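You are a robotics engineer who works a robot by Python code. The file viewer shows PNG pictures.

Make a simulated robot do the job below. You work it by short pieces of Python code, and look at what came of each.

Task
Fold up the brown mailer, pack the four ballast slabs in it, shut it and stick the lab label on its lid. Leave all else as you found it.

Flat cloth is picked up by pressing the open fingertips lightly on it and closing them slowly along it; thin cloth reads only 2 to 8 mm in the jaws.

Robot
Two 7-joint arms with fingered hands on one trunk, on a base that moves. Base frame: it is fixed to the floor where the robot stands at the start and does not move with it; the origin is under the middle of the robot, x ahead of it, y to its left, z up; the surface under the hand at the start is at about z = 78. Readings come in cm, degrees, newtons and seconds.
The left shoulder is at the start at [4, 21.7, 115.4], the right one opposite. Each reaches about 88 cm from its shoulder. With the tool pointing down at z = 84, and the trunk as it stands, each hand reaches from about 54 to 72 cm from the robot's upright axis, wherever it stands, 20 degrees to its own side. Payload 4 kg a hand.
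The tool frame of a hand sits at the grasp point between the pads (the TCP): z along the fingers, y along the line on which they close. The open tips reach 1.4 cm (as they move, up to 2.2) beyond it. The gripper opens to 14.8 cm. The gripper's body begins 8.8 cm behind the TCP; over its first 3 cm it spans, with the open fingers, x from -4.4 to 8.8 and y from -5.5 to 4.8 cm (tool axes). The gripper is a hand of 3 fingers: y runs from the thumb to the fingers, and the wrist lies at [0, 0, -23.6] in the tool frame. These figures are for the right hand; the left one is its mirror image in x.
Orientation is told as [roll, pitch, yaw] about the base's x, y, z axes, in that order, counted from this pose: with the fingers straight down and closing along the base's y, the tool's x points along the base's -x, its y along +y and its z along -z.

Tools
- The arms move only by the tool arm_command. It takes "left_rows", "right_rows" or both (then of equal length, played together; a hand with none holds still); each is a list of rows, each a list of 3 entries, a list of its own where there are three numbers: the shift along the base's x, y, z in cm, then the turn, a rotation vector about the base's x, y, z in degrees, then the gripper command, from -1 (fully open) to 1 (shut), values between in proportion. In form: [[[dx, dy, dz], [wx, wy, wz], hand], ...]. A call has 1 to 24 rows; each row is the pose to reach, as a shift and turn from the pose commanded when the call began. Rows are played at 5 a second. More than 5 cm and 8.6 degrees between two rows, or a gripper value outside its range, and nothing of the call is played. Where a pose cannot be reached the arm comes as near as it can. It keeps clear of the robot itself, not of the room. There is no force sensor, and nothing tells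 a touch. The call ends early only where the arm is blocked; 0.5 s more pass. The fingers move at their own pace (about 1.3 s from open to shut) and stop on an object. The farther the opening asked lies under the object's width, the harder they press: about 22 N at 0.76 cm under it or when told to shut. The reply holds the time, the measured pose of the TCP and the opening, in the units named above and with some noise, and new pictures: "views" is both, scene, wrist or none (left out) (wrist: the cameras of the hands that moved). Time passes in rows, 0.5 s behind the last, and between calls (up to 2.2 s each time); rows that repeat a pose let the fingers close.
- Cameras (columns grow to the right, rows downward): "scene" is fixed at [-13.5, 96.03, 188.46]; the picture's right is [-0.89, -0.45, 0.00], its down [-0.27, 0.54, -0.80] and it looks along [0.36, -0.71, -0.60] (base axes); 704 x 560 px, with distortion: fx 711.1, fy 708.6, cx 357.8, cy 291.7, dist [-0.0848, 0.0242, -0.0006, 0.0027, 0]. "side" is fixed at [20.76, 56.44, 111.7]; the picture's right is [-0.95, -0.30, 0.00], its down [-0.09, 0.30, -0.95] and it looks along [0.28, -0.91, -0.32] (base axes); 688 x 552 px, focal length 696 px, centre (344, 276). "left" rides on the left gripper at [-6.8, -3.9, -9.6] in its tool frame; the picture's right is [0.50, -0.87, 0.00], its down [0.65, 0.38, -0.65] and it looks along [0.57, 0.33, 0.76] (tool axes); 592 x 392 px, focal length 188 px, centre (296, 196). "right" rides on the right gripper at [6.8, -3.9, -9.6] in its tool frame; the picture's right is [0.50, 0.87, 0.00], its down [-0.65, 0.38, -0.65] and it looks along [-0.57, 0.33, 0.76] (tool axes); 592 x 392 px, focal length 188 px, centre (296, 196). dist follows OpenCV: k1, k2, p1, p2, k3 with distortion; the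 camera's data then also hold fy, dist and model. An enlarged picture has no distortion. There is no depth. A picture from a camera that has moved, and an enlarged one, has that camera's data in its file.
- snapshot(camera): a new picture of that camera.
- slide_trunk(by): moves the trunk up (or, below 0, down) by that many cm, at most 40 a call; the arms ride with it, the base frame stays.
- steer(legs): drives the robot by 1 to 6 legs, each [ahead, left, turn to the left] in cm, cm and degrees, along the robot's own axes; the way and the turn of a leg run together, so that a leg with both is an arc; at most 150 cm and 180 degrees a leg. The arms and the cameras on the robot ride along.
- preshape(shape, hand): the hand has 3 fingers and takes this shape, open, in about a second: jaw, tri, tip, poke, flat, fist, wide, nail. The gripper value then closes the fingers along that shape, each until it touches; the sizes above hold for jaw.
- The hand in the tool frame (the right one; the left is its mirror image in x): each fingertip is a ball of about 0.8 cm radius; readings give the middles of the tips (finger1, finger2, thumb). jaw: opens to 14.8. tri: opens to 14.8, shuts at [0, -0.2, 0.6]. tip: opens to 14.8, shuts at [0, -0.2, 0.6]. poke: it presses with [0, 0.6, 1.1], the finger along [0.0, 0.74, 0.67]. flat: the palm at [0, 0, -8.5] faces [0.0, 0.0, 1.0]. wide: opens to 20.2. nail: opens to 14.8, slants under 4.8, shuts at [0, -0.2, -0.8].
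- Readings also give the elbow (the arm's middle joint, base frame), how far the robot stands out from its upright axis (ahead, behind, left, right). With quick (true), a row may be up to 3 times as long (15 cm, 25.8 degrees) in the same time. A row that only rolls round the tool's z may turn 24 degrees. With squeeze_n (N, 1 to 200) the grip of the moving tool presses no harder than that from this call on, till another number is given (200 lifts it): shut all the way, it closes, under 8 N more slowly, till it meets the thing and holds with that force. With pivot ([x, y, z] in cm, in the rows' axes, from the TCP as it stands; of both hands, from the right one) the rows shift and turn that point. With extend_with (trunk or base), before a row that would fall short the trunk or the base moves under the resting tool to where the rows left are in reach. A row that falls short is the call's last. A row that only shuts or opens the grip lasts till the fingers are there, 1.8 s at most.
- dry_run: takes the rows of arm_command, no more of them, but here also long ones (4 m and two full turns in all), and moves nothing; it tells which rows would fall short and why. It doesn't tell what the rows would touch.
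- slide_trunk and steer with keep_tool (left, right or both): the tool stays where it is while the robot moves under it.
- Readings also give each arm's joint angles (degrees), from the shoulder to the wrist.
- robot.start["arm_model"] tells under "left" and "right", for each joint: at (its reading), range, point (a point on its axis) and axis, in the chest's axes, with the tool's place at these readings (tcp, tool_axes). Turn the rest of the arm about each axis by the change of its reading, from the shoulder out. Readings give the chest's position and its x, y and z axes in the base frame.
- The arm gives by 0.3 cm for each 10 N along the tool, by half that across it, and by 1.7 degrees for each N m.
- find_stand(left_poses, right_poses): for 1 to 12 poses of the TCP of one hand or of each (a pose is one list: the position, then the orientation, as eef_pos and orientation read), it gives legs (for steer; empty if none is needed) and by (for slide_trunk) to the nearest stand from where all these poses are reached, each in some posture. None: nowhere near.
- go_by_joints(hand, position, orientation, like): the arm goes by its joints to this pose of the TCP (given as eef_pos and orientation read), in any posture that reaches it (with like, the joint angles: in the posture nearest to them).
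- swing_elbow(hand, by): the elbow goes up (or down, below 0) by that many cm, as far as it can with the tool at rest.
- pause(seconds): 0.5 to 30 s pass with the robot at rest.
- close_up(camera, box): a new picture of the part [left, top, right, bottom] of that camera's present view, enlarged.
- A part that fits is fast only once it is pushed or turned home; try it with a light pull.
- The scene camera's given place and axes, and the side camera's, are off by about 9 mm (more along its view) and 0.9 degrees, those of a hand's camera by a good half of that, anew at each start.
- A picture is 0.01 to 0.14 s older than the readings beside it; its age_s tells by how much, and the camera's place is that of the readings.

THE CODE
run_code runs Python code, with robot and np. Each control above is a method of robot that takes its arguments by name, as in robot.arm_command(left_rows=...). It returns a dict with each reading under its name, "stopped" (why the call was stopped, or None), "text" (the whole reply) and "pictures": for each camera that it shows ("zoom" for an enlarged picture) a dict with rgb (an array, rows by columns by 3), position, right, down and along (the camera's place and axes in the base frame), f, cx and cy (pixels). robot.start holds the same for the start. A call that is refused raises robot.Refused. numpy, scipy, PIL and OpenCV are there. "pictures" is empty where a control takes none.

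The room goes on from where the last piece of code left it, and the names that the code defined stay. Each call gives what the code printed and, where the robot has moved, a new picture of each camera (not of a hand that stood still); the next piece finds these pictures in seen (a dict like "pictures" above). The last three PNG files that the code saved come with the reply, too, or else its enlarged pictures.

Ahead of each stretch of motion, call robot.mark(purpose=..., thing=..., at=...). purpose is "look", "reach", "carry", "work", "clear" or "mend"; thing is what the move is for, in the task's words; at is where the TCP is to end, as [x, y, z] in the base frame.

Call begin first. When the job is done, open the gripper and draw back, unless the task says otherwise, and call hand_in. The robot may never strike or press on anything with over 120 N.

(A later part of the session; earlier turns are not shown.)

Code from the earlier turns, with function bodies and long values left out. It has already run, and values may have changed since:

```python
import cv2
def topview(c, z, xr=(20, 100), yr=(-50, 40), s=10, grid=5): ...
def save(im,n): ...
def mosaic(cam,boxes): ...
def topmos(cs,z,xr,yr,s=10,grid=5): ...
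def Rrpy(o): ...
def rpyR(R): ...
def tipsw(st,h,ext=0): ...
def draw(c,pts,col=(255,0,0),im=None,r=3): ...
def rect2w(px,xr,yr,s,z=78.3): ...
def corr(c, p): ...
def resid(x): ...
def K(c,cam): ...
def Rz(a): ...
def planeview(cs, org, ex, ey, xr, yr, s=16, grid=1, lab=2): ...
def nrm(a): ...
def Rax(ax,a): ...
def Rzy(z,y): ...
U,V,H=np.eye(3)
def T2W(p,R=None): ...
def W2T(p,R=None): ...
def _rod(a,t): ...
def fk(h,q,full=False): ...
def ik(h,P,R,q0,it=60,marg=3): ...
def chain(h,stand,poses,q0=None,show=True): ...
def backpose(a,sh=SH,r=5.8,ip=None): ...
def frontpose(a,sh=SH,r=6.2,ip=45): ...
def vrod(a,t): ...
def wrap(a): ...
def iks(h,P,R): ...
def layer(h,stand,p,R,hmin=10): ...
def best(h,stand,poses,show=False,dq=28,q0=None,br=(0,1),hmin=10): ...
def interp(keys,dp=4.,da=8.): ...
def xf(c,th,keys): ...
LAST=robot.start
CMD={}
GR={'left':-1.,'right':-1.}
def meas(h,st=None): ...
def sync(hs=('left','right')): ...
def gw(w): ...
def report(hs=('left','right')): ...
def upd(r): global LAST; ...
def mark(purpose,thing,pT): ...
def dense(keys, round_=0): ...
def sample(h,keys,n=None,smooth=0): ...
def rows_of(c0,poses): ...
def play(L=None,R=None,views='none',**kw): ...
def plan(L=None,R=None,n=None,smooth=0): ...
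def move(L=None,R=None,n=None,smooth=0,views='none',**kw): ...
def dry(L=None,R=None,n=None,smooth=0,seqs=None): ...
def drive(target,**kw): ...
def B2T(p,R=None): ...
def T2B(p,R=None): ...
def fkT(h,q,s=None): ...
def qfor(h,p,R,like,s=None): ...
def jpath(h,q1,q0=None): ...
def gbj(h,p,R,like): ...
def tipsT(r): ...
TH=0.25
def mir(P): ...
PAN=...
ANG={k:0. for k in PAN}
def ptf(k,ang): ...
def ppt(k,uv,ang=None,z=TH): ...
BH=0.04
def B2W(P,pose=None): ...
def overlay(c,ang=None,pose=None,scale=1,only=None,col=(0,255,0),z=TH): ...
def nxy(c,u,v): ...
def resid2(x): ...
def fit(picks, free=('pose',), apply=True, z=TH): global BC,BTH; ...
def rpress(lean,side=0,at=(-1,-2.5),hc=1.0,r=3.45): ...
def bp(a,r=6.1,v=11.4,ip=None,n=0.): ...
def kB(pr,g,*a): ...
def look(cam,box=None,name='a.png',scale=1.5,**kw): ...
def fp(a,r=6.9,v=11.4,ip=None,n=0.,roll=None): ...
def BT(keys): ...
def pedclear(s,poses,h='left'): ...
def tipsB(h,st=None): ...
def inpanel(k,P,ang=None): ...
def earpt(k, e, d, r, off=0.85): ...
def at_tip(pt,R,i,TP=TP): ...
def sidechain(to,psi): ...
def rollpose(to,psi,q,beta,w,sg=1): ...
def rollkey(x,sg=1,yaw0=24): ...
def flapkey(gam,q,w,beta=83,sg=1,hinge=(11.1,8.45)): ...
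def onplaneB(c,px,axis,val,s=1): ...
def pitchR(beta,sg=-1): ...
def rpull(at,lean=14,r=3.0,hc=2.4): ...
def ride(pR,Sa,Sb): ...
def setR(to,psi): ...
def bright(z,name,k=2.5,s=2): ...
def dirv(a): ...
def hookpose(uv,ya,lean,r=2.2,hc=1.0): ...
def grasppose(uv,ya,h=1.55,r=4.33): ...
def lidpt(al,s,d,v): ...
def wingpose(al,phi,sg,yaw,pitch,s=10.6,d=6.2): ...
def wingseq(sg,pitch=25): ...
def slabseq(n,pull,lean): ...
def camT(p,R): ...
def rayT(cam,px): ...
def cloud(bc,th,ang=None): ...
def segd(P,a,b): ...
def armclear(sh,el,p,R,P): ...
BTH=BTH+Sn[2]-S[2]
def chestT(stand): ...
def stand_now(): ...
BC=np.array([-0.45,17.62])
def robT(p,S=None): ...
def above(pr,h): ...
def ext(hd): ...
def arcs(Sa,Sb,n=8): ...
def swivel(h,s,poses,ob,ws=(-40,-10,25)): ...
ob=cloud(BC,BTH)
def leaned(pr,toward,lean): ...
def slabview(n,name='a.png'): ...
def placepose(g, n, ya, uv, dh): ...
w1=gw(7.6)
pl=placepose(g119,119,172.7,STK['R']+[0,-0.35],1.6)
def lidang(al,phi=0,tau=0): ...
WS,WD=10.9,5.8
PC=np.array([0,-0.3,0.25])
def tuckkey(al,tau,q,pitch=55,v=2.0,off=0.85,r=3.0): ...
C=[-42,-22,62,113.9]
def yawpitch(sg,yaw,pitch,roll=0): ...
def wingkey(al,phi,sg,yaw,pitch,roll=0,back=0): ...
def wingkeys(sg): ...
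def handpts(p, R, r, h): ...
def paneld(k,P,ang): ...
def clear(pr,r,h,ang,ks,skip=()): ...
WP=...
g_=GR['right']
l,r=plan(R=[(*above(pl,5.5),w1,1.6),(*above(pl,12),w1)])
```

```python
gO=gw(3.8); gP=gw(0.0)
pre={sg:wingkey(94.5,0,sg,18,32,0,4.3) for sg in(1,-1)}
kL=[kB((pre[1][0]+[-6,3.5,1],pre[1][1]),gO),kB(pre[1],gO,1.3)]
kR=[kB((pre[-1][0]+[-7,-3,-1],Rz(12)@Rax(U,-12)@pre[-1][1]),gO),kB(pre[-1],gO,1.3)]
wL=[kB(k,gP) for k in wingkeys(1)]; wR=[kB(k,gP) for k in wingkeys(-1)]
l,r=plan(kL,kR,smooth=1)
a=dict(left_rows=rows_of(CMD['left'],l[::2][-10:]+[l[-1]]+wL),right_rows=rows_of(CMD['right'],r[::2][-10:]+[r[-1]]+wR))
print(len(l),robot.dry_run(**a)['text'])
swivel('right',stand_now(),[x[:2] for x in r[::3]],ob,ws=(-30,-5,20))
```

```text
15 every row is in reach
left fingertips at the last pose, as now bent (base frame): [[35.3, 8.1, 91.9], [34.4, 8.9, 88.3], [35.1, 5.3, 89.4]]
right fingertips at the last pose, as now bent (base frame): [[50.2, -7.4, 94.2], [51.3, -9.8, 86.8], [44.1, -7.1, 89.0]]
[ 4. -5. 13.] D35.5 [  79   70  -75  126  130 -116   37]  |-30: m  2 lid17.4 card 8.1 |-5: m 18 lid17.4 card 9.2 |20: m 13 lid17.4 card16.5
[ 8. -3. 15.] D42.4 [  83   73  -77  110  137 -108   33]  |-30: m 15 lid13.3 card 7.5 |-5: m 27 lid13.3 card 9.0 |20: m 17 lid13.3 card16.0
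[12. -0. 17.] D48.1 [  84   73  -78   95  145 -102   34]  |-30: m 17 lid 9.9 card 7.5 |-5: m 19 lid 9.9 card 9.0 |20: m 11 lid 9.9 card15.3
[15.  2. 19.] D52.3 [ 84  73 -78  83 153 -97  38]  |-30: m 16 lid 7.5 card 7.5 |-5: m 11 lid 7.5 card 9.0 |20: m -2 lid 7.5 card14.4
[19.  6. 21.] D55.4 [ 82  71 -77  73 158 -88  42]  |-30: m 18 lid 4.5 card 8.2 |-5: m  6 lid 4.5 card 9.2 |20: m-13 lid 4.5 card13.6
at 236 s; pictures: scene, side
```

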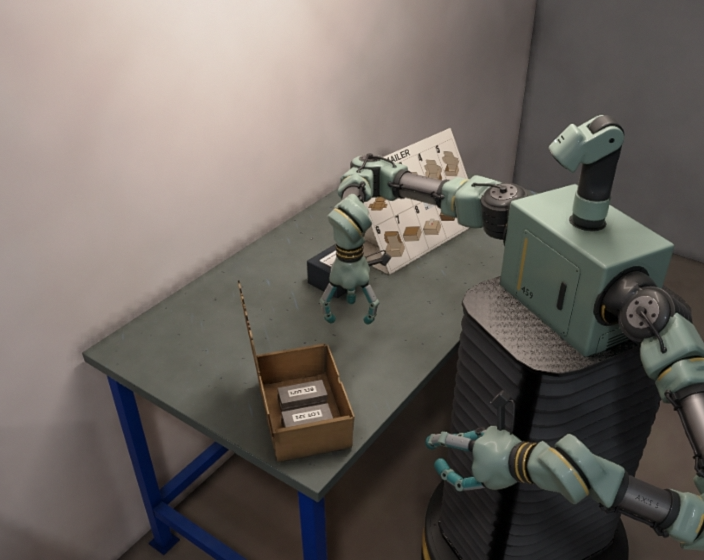

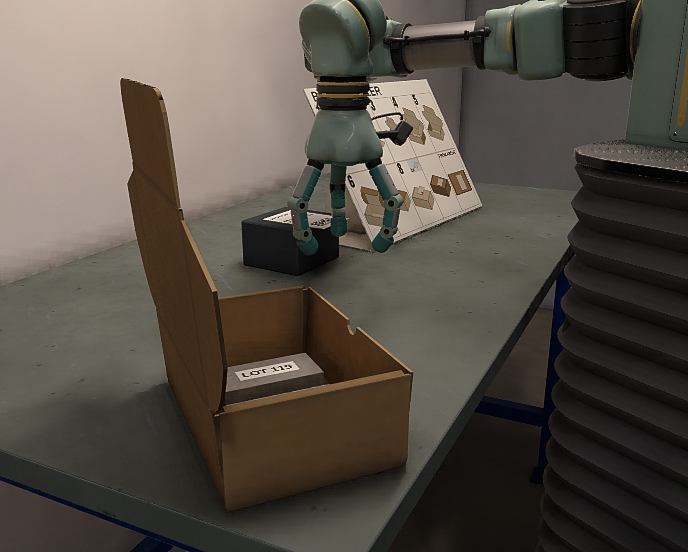

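```python
import inspect
report()
for sg in (1,-1):
    print(sg, 'pre', pre[sg][0], B2T(*pre[sg])[0], 'pinch', wingkeys(sg)[0][0])
print(len(l),len(r))
for s in (l,r):
    print(np.array([T2B(x[0]) for x in s]).round(1)[::2])
c=look('scene',[215,130,455,330],'a.png',1.3)
c=look('side',None,'b.png',1.3)
c=look('scene',None,'c.png',1.3)
```

```text
t 236.5 stopped None
left T [-38.33  27.39  21.92] off [0. 0. 0.] [0. 0. 0.] w 2.62 q [ 39.  67. -30. 120. 126. -62.  76.] tips [[-1.88, 1.15, 0.59], [1.93, 1.14, 0.7], [0.05, -2.16, 0.57]]
right T [ 3.52 -5.33 12.13] off [0. 0. 0.] [0. 0. 0.] w 7.6 q [  77.   69.  -73.  129.  130. -119.   40.] tips [[3.88, 2.28, 0.63], [-3.87, 2.29, 0.58], [0.04, -4.64, 0.61]]
1 pre [ 8.25 20.21 21.69] [-10.58  36.76  21.69] pinch [ 9.37 16.74 19.41]
-1 pre [  8.25 -20.21  21.69] [20.4  10.8  21.69] pinch [  9.37 -16.74  19.41]
15 15
[[-15.7  34.8  22. ]
 [-11.9  32.5  22.1]
 [ -8.1  30.1  22.3]
 [ -4.3  27.8  22.4]
 [ -0.6  25.5  22.6]
 [  2.9  23.4  22.4]
 [  6.   21.5  22.1]
 [  8.2  20.2  21.7]]
[[-14.2 -17.9  12.5]
 [-11.5 -18.8  14. ]
 [ -8.7 -19.8  15.4]
 [ -5.9 -20.7  16.9]
 [ -3.2 -21.7  18.3]
 [ -0.4 -22.6  19.8]
 [  3.6 -22.1  21. ]
 [  8.2 -20.2  21.7]]
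at 236 s; pictures: a.png, b.png, c.png
```

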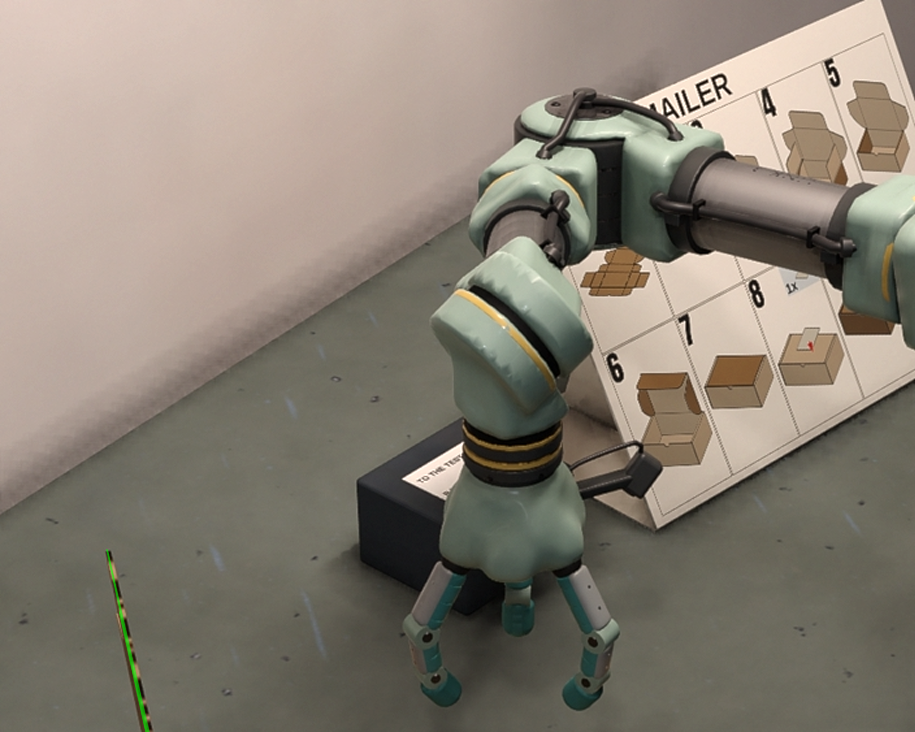

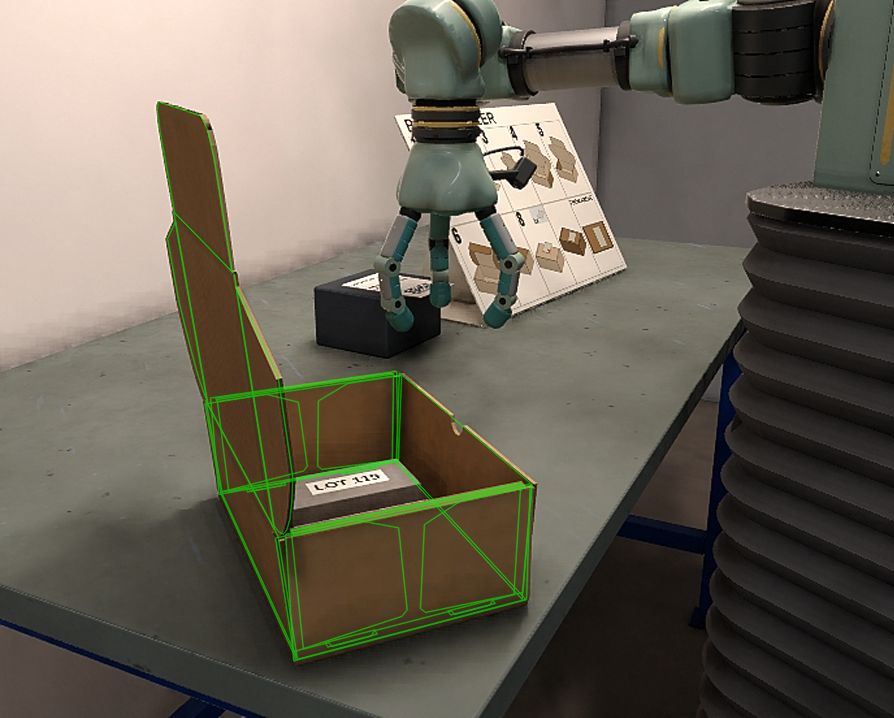

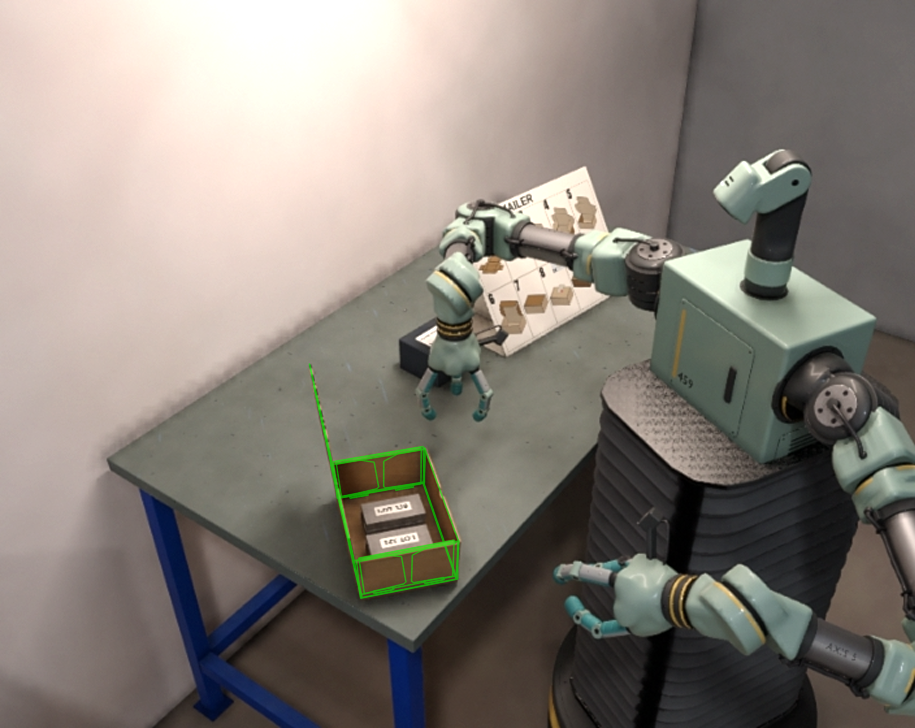

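```python
mark('reach','lid wings of the brown mailer',B2T(*pre[-1])[0])
res=play(l,r,views='wrist')
report()
c=look('scene',[170,200,420,470],'a.png',1.3)
c=look('side',None,'b.png',1.3)
ims=[overlay(K(res['pictures'][h],h),scale=1.6) for h in ('left','right')]
save(np.vstack([np.array(i) for i in ims]),'c.png')
```

```text
t 240.7 stopped None
left T [-10.48  36.72  21.58] off [ 0.1  -0.04 -0.11] [ 0.05 -0.02 -0.05] w 3.72 q [ 74.  16. -48.  53. 128. -89.  59.] tips [[-2.21, 1.27, 0.55], [2.27, 1.36, 0.65], [-0.01, -2.64, 0.68]]
right T [20.32 10.9  21.75] off [-0.09  0.09  0.06] [-0.08 -0.05 -0.04] w 3.73 q [ 72.  66. -63.  70. 154. -82.  47.] tips [[2.27, 1.31, 0.54], [-2.29, 1.26, 0.59], [0.01, -2.66, 0.55]]
at 241 s; pictures: scene, right, left, side, a.png, b.png, c.png
```

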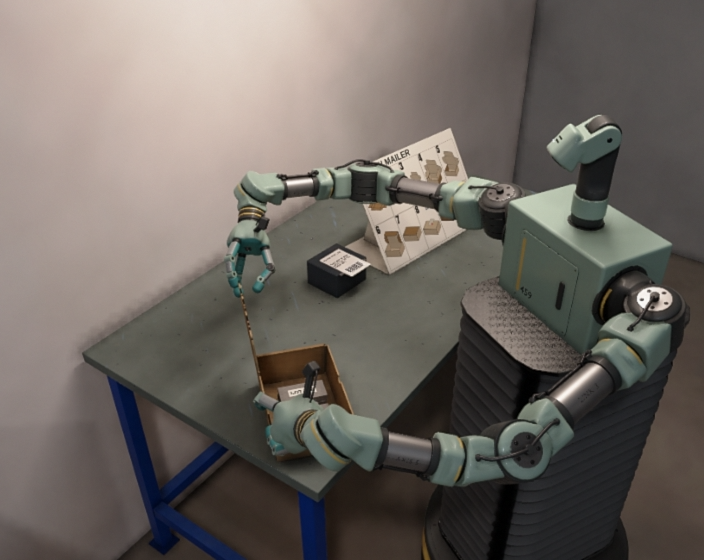

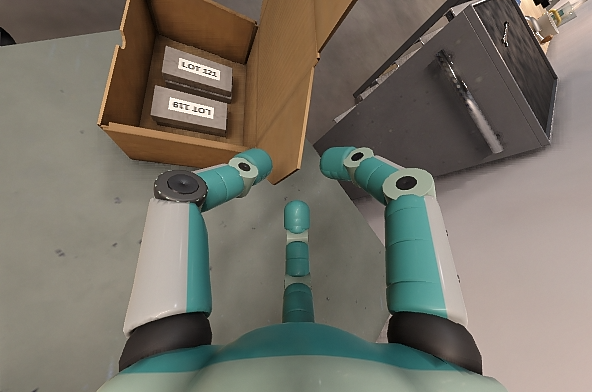

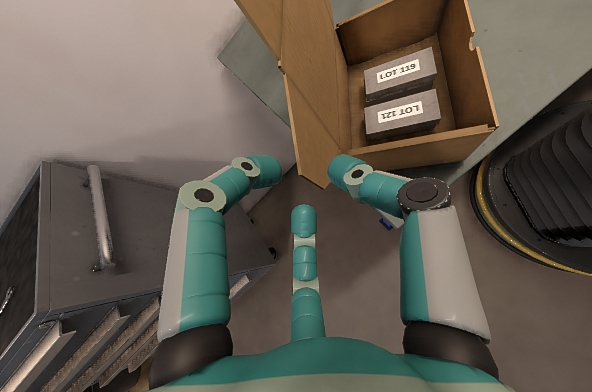

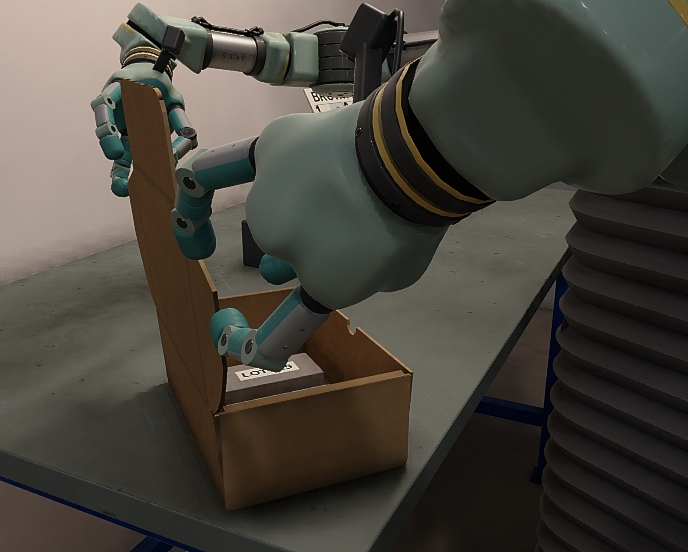

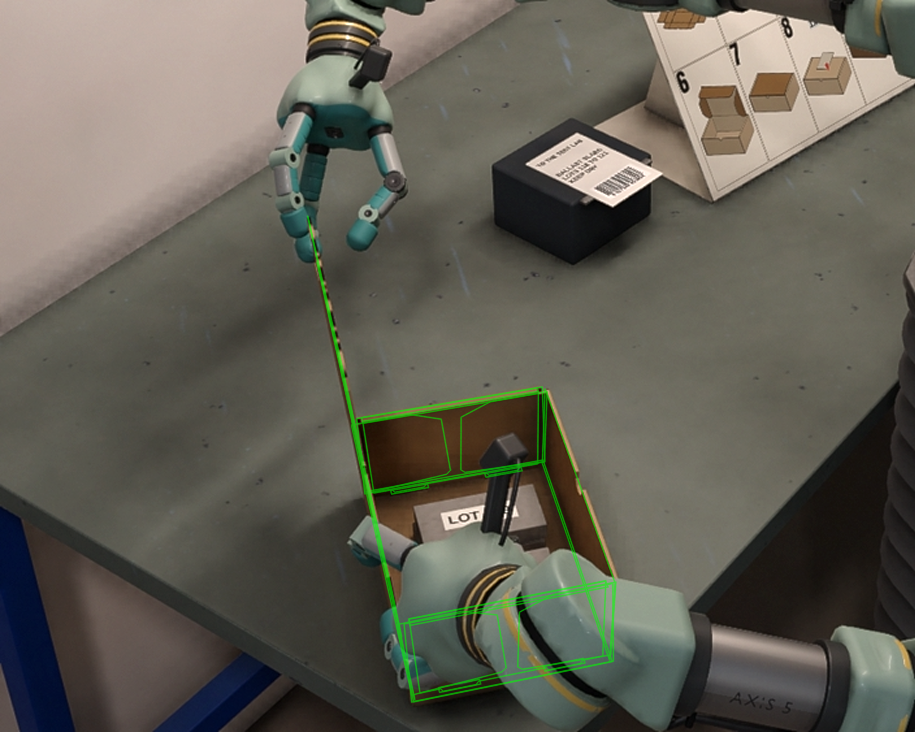

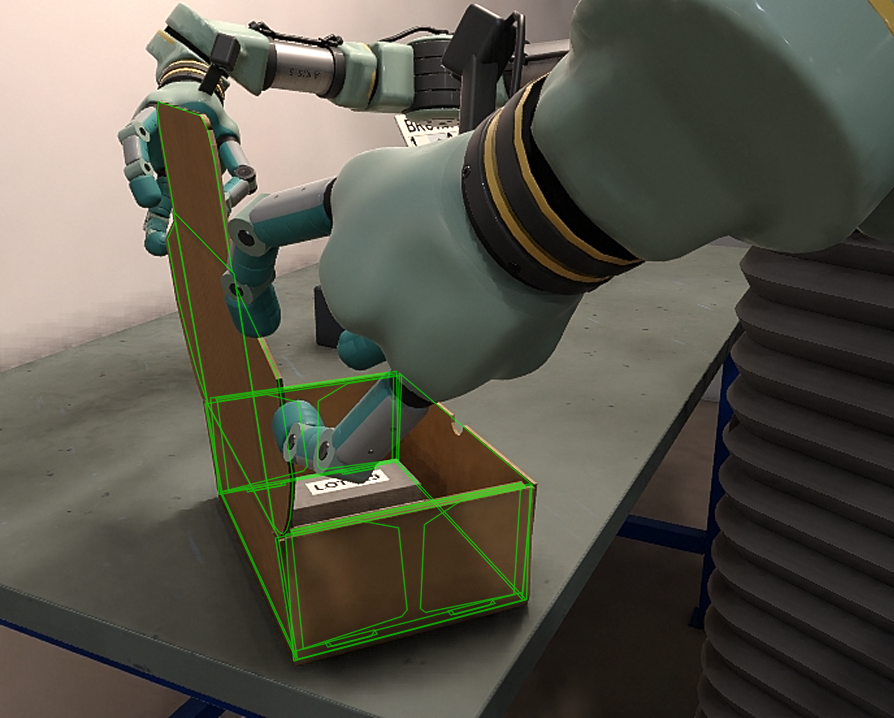

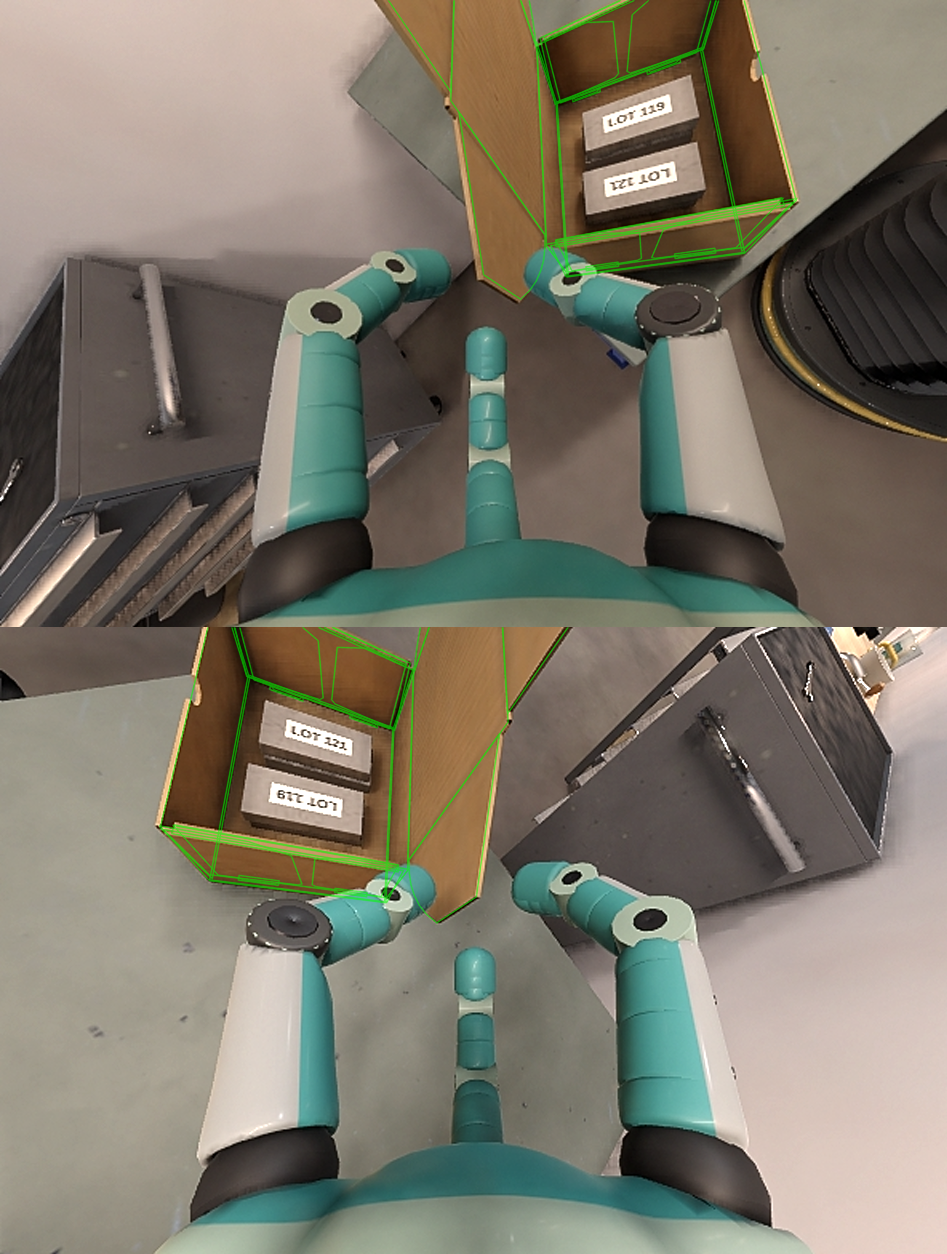

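```python
print(WS,WD,BH,TH)
for sg,h,k in((1,'left','wL'),(-1,'right','wR')):
    p,R=wingkeys(sg)[0]
    for b in (4.3,3,2,1,0):
        T=np.array(LAST[h+'_fingertips'])
        P=(p-b*R[:,2])+T@R.T
        Rr,t=ptf(k,ANG)
        print(h,b,((P-[0,0,BH]-t)@Rr).round(2).tolist())
print(gO,gP)
print(wL[:3]); print(len(wL))
```

```text
10.9 5.8 0.04 0.25
left 4.3 [[30.86, 19.05, -0.37], [26.98, 21.25, -0.05], [28.62, 18.84, 3.51]]
left 3 [[30.2, 18.0, -0.77], [26.32, 20.2, -0.45], [27.96, 17.79, 3.12]]
left 2 [[29.7, 17.19, -1.07], [25.81, 19.4, -0.75], [27.45, 16.99, 2.81]]
left 1 [[29.19, 16.39, -1.37], [25.3, 18.59, -1.05], [26.94, 16.18, 2.51]]
left 0 [[28.68, 15.58, -1.67], [24.79, 17.78, -1.36], [26.44, 15.38, 2.21]]
right 4.3 [[30.92, -19.04, -0.41], [26.98, -21.28, 0.06], [28.68, -18.94, 3.57]]
right 3 [[30.26, -17.99, -0.81], [26.32, -20.23, -0.33], [28.02, -17.89, 3.17]]
right 2 [[29.76, -17.18, -1.11], [25.81, -19.43, -0.64], [27.52, -17.09, 2.87]]
right 1 [[29.25, -16.38, -1.41], [25.31, -18.62, -0.94], [27.01, -16.28, 2.57]]
right 0 [[28.74, -15.57, -1.71], [24.8, -17.81, -1.24], [26.5, -15.47, 2.27]]
0.4864864864864865 1.0
[(array([-7.2 , 35.4 , 19.41]), array([[-0.49,  0.37,  0.79],
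       [ 0.2 ,  0.93, -0.32],
       [-0.85,  0.  , -0.53]]), 1.0), (array([-8.05, 34.11, 19.52]), array([[-0.49,  0.29,  0.82],
       [ 0.15,  0.96, -0.25],
       [-0.86, -0.  , -0.52]]), 1.0), (array([-8.62, 32.56, 19.62]), array([[-0.49,  0.2 ,  0.85],
       [ 0.11,  0.98, -0.16],
       [-0.87,  0.02, -0.5 ]]), 1.0)]
12
at 241 s; pictures: none, as the robot has not moved
```

```python
kL=wingkeys(1)[0]; kR=wingkeys(-1)[0]
mark('reach','lid wings of the brown mailer',B2T(*kR)[0])
l,r=plan([kB(kL,gO)],[kB(kR,gO)],n=3)
gm=gw(1.6)
l=l+[(l[-1][0],l[-1][1],gP)]; r=r+[(r[-1][0],r[-1][1],gP)]
res=play(l,r,views='wrist')
report()
for h,k in(('left','wL'),('right','wR')): print(h,inpanel(k,tipsB(h)).round(2).tolist())
def wristpics(res,name='c.png',scale=1.6):
    ims=[overlay(K(res['pictures'][h],h),scale=scale) for h in ('left','right') if h in res['pictures']]
    save(np.vstack([np.array(i) for i in ims]),name)
c=look('scene',[170,200,420,470],'a.png',1.3)
wristpics(res)
```

```text
t 243.6 stopped None
left T [-7.06 35.41 19.06] off [ 0.14  0.01 -0.35] [-0.    0.   -0.14] w 0.41 q [ 73.  11. -48.  49. 125. -86.  56.] tips [[-0.54, 0.44, 0.44], [0.51, 0.44, 0.45], [-0.02, -0.99, 0.5]]
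right T [18.39 13.99 19.18] off [-0.08  0.09 -0.23] [-0.11 -0.01  0.15] w 0.34 q [ 70.  63. -63.  71. 150. -76.  46.] tips [[0.5, 0.33, 0.53], [-0.57, 0.27, 0.56], [0.07, -1.02, 0.5]]
left [[26.9, 16.15, -0.82], [26.0, 16.67, -0.72], [26.32, 15.93, 0.57]]
right [[26.93, -16.05, -0.65], [25.99, -16.54, -0.5], [26.47, -15.87, 0.68]]
at 244 s; pictures: scene, right, left, side, a.png, c.png
```

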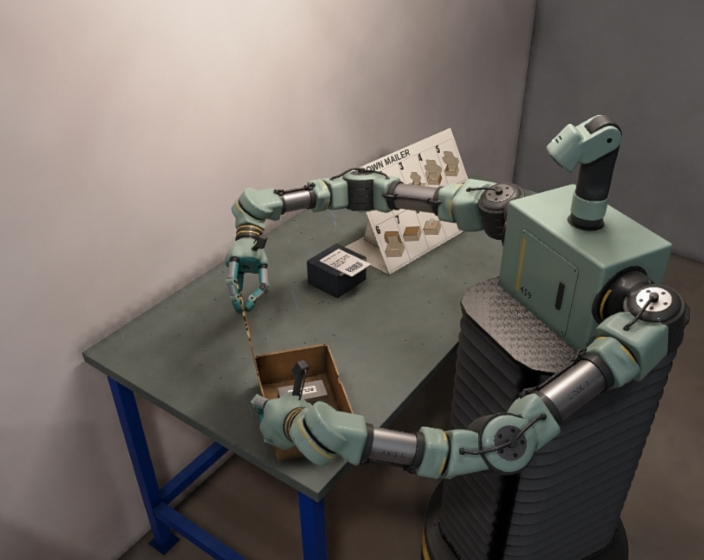

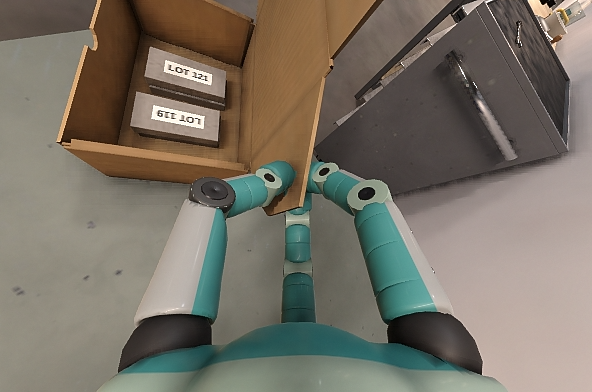

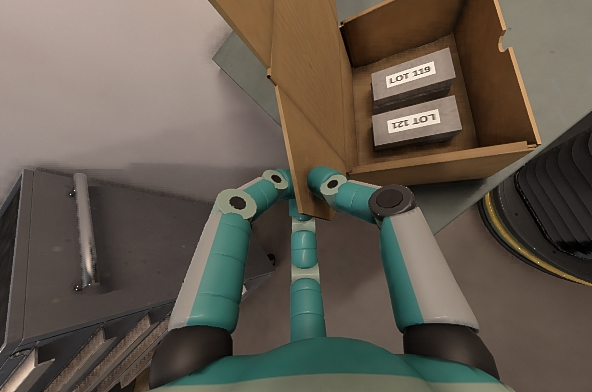

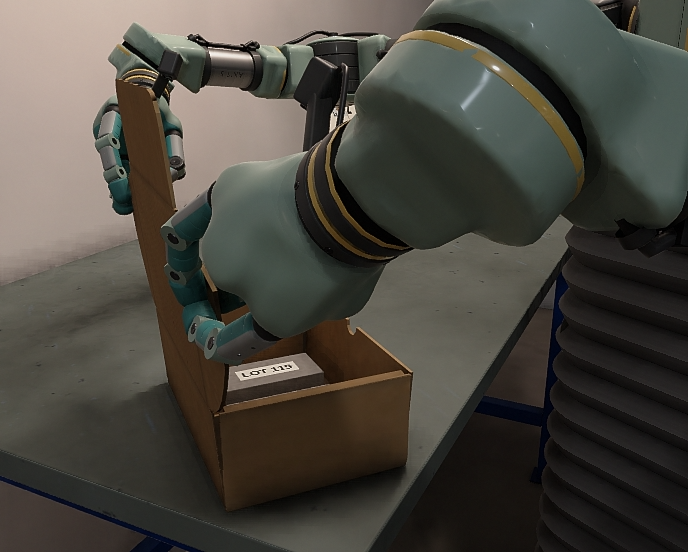

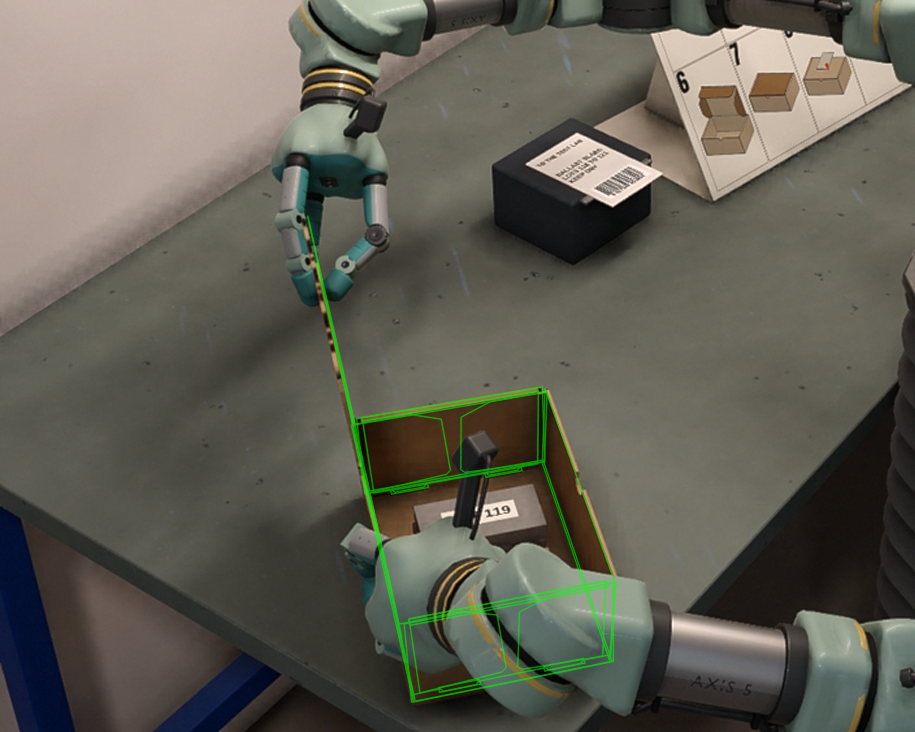

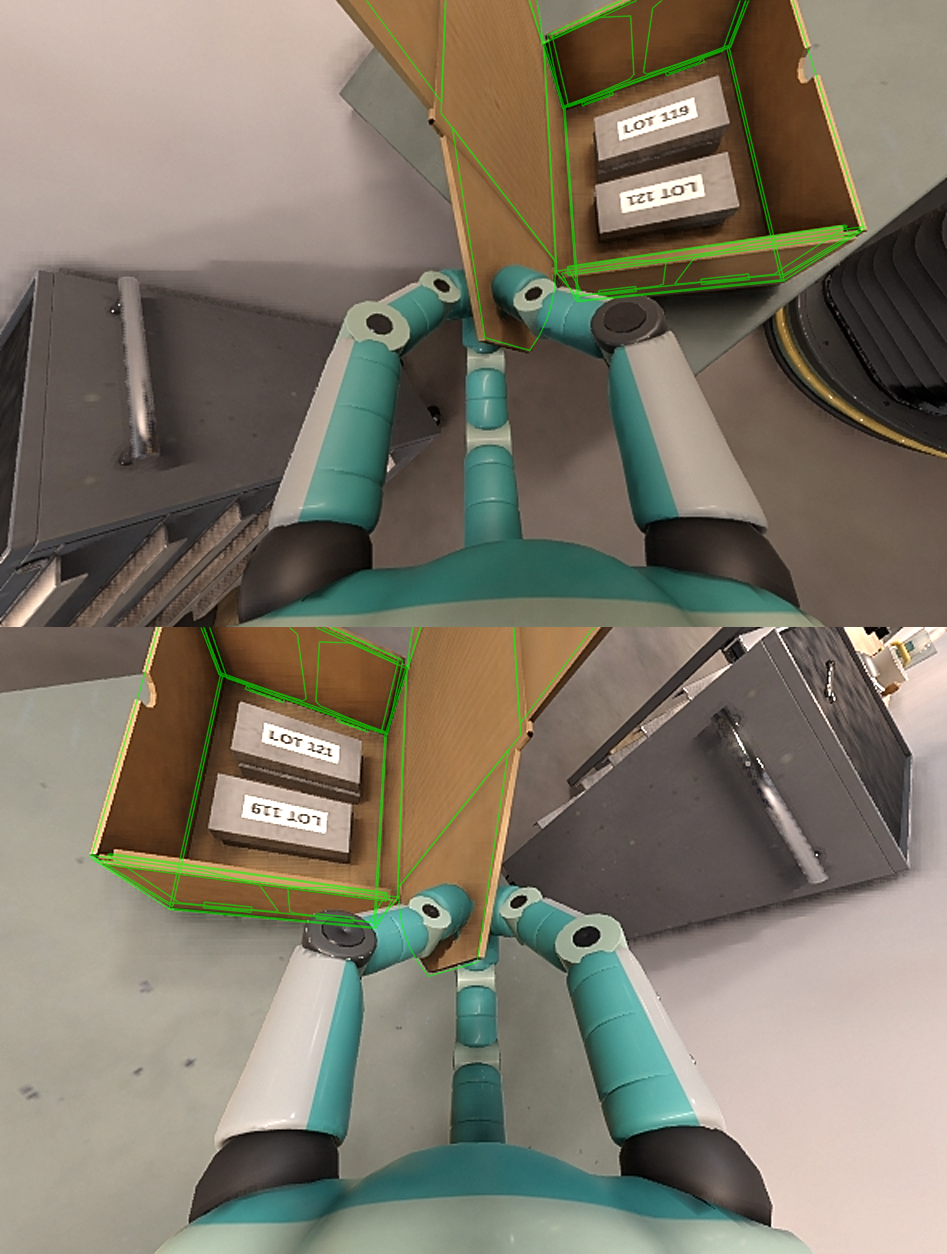

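```python
def st(i0,i1,n=None):
    L=[kB(k,gP) for k in wingkeys(1)[i0:i1]]; R=[kB(k,gP) for k in wingkeys(-1)[i0:i1]]
    return plan(L,R,n=n)
l,r=st(1,5,9)
dry(seqs=(l,r))
mark('work','lid wings of the brown mailer',r[-1][0])
res=play(l,r,views='wrist')
report()
ANG.update(lidang(92,60))
for h,k in(('left','wL'),('right','wR')): print(h,inpanel(k,tipsB(h)).round(2).tolist())
c=look('scene',[170,200,420,470],'a.png',1.3)
c=look('side',None,'b.png',1.3)
wristpics(res)
```

```text
9 rows; every row is in reach
left fingertips at the last pose, as now bent (base frame): [[38.6, 15.1, 97.9], [38.2, 15.2, 96.8], [38.2, 13.8, 97.2]]
right fingertips at the last pose, as now bent (base frame): [[56.6, -5.3, 97.8], [56.7, -5.7, 96.9], [55.3, -5.6, 97.3]]
t 246.0 stopped None
left T [-9.03 29.45 19.51] off [-0.26  0.33 -0.11] [0.35 0.07 0.51] w 0.39 q [ 60.  24. -53.  98.  79. -59. 102.] tips [[-0.41, 0.57, 0.37], [0.62, 0.44, 0.52], [-0.02, -0.99, 0.5]]
right T [12.9  11.2  19.71] off [ 0.34 -0.05  0.09] [-0.09 -0.1  -0.24] w 0.26 q [ 64.  80. -70. 112. 100. -26.  82.] tips [[0.38, 0.51, 0.51], [-0.62, 0.31, 0.61], [0.07, -1.02, 0.5]]
left [[27.12, 16.04, -0.98], [26.11, 16.33, -1.04], [26.56, 16.58, 0.44]]
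right [[27.22, -15.81, -0.83], [26.26, -16.16, -0.83], [26.81, -16.44, 0.54]]
at 246 s; pictures: scene, right, left, side, a.png, b.png, c.png
```

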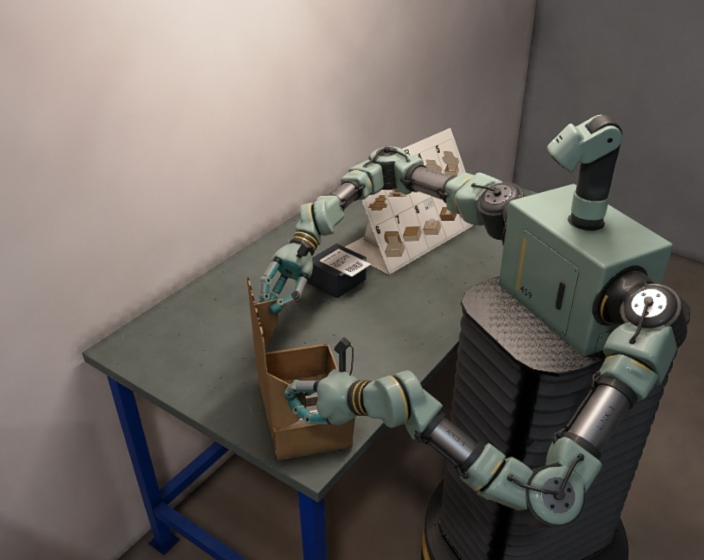

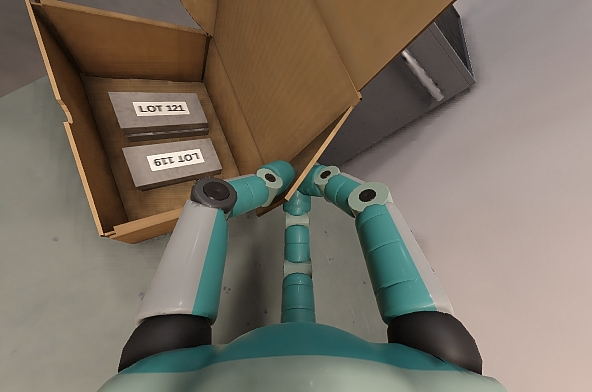

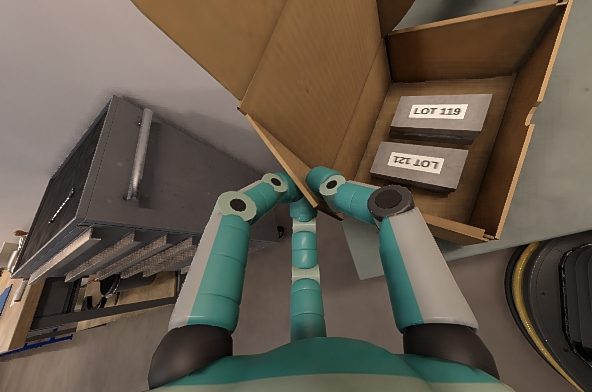

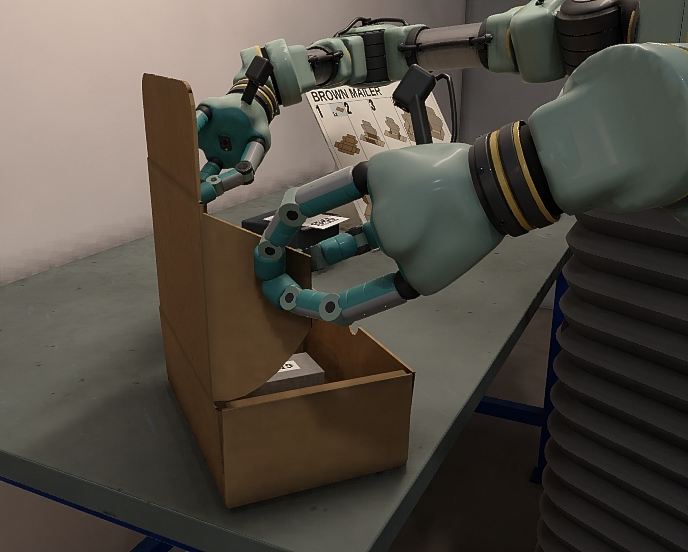

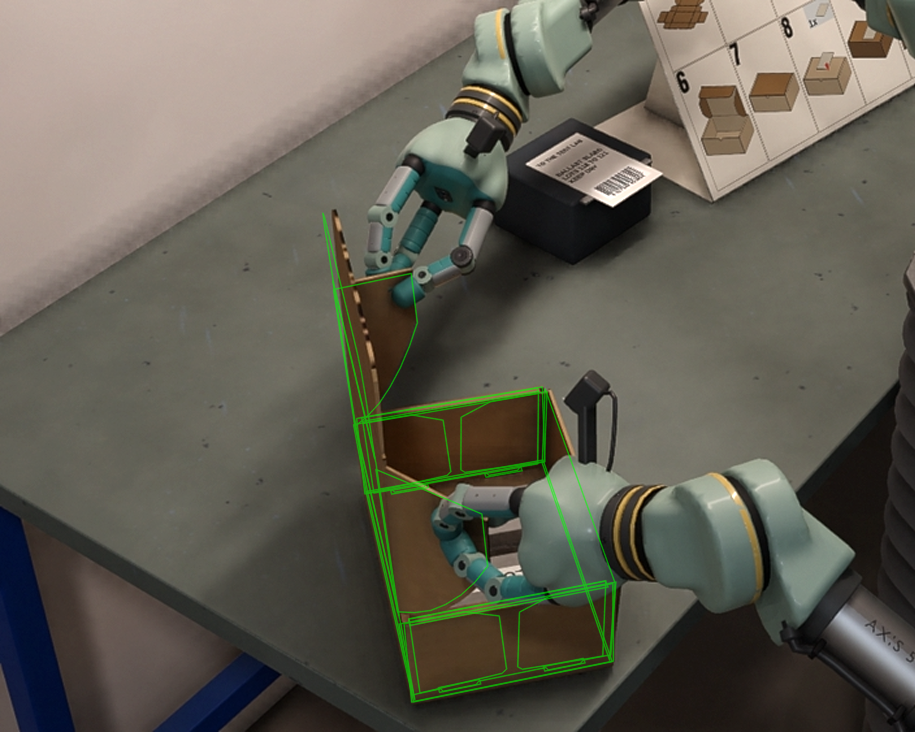

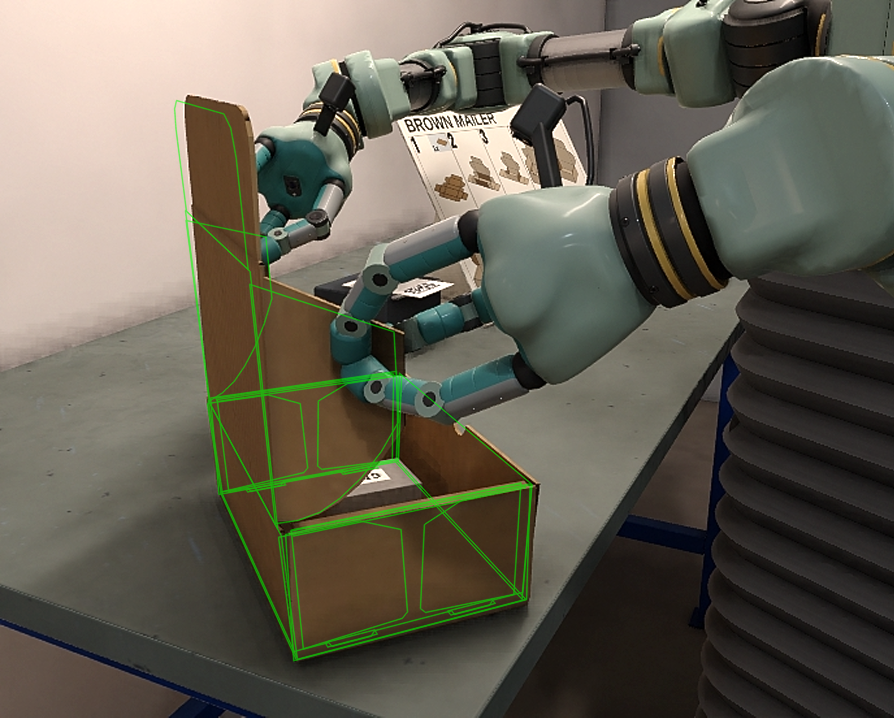

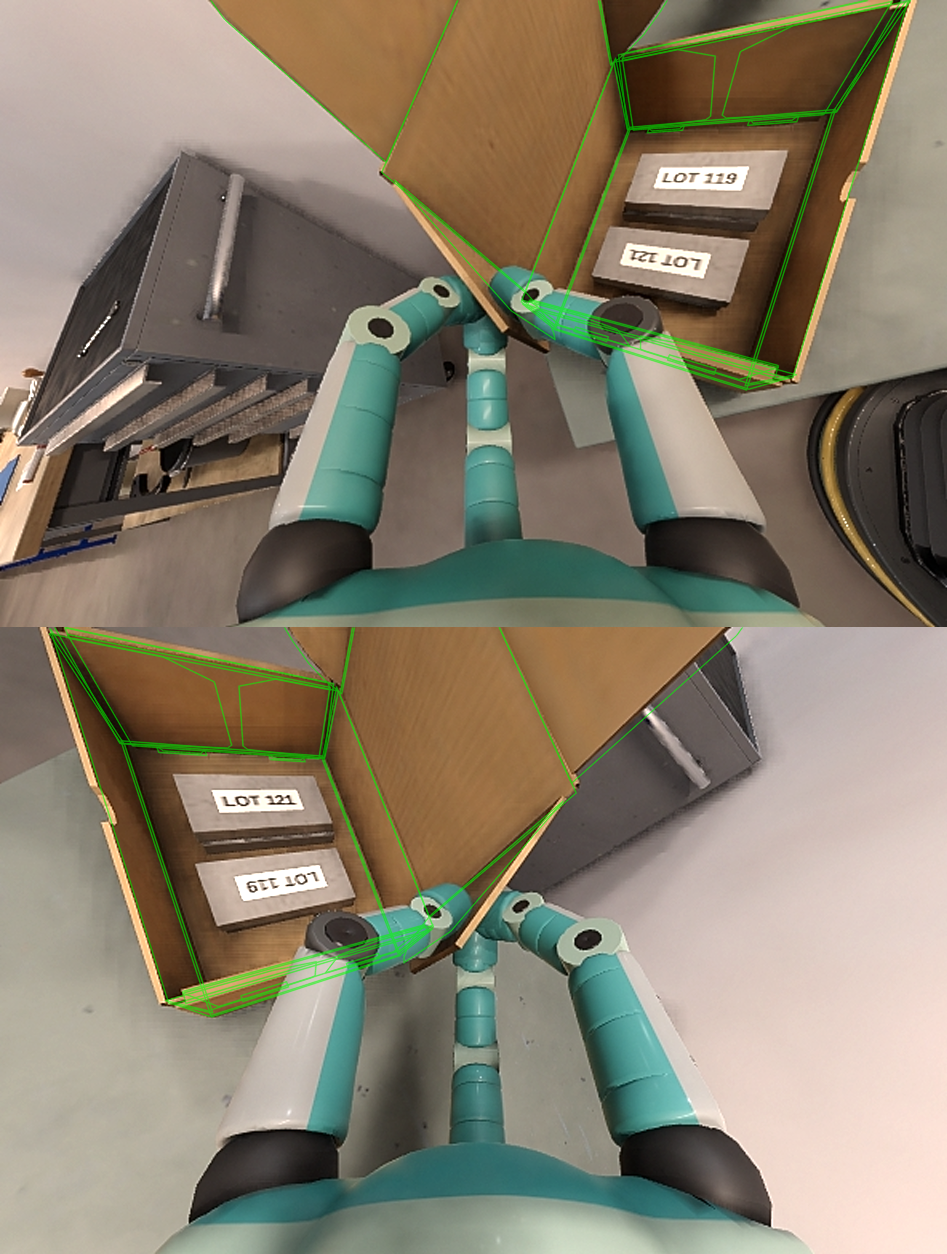

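```python
WS,WD=10.5,5.55
WP=[(94.5,0,18,32,0),(94.5,15,23,31,0),(94,30,29,30,1),(93,45,35,28,2),(92,60,42,26,4),(89,76,50,24,6),(86,90,56,22,8),(83,99,60,21,9),(75,99,60,19,10),(65,98,59,17,11),(55,97,58,16,12),(45,96,57,15,13)]
l,r=st(5,8,6)
dry(seqs=(l,r))
mark('work','lid wings of the brown mailer',r[-1][0])
res=play(l,r,views='wrist')
report()
ANG.update(lidang(83,94))
for h,k in(('left','wL'),('right','wR')): print(h,inpanel(k,tipsB(h)).round(2).tolist())
c=look('scene',[200,240,400,470],'a.png',1.3)
c=look('side',None,'b.png',1.3)
wristpics(res)
```

```text
6 rows; every row is in reach
left fingertips at the last pose, as now bent (base frame): [[38.9, 10.9, 96.5], [38.6, 10.8, 95.5], [39.0, 9.4, 95.8]]
right fingertips at the last pose, as now bent (base frame): [[52.5, -4.4, 96.5], [52.4, -4.7, 95.6], [51.1, -4.2, 96.0]]
t 247.6 stopped None
left T [-8.11 25.32 18.56] off [-0.54  0.63  0.24] [0.89 0.27 1.66] w 0.48 q [ 48.  15. -51. 114.  42. -76. 133.] tips [[-0.19, 0.83, 0.34], [0.74, 0.5, 0.46], [0.04, -1.06, 0.57]]
right T [ 8.61 11.29 18.56] off [ 0.62 -0.37  0.24] [-0.31 -0.94 -1.34] w 0.26 q [ 53.  75. -65. 133.  28. -50. 162.] tips [[0.16, 0.74, 0.32], [-0.7, 0.51, 0.65], [0.01, -1.23, 0.59]]
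left [[26.87, 15.15, -1.0], [25.96, 15.55, -0.99], [26.38, 16.17, 0.55]]
right [[26.85, -15.26, -0.84], [25.91, -15.42, -0.79], [26.4, -16.28, 0.82]]
at 248 s; pictures: scene, right, left, side, a.png, b.png, c.png
```

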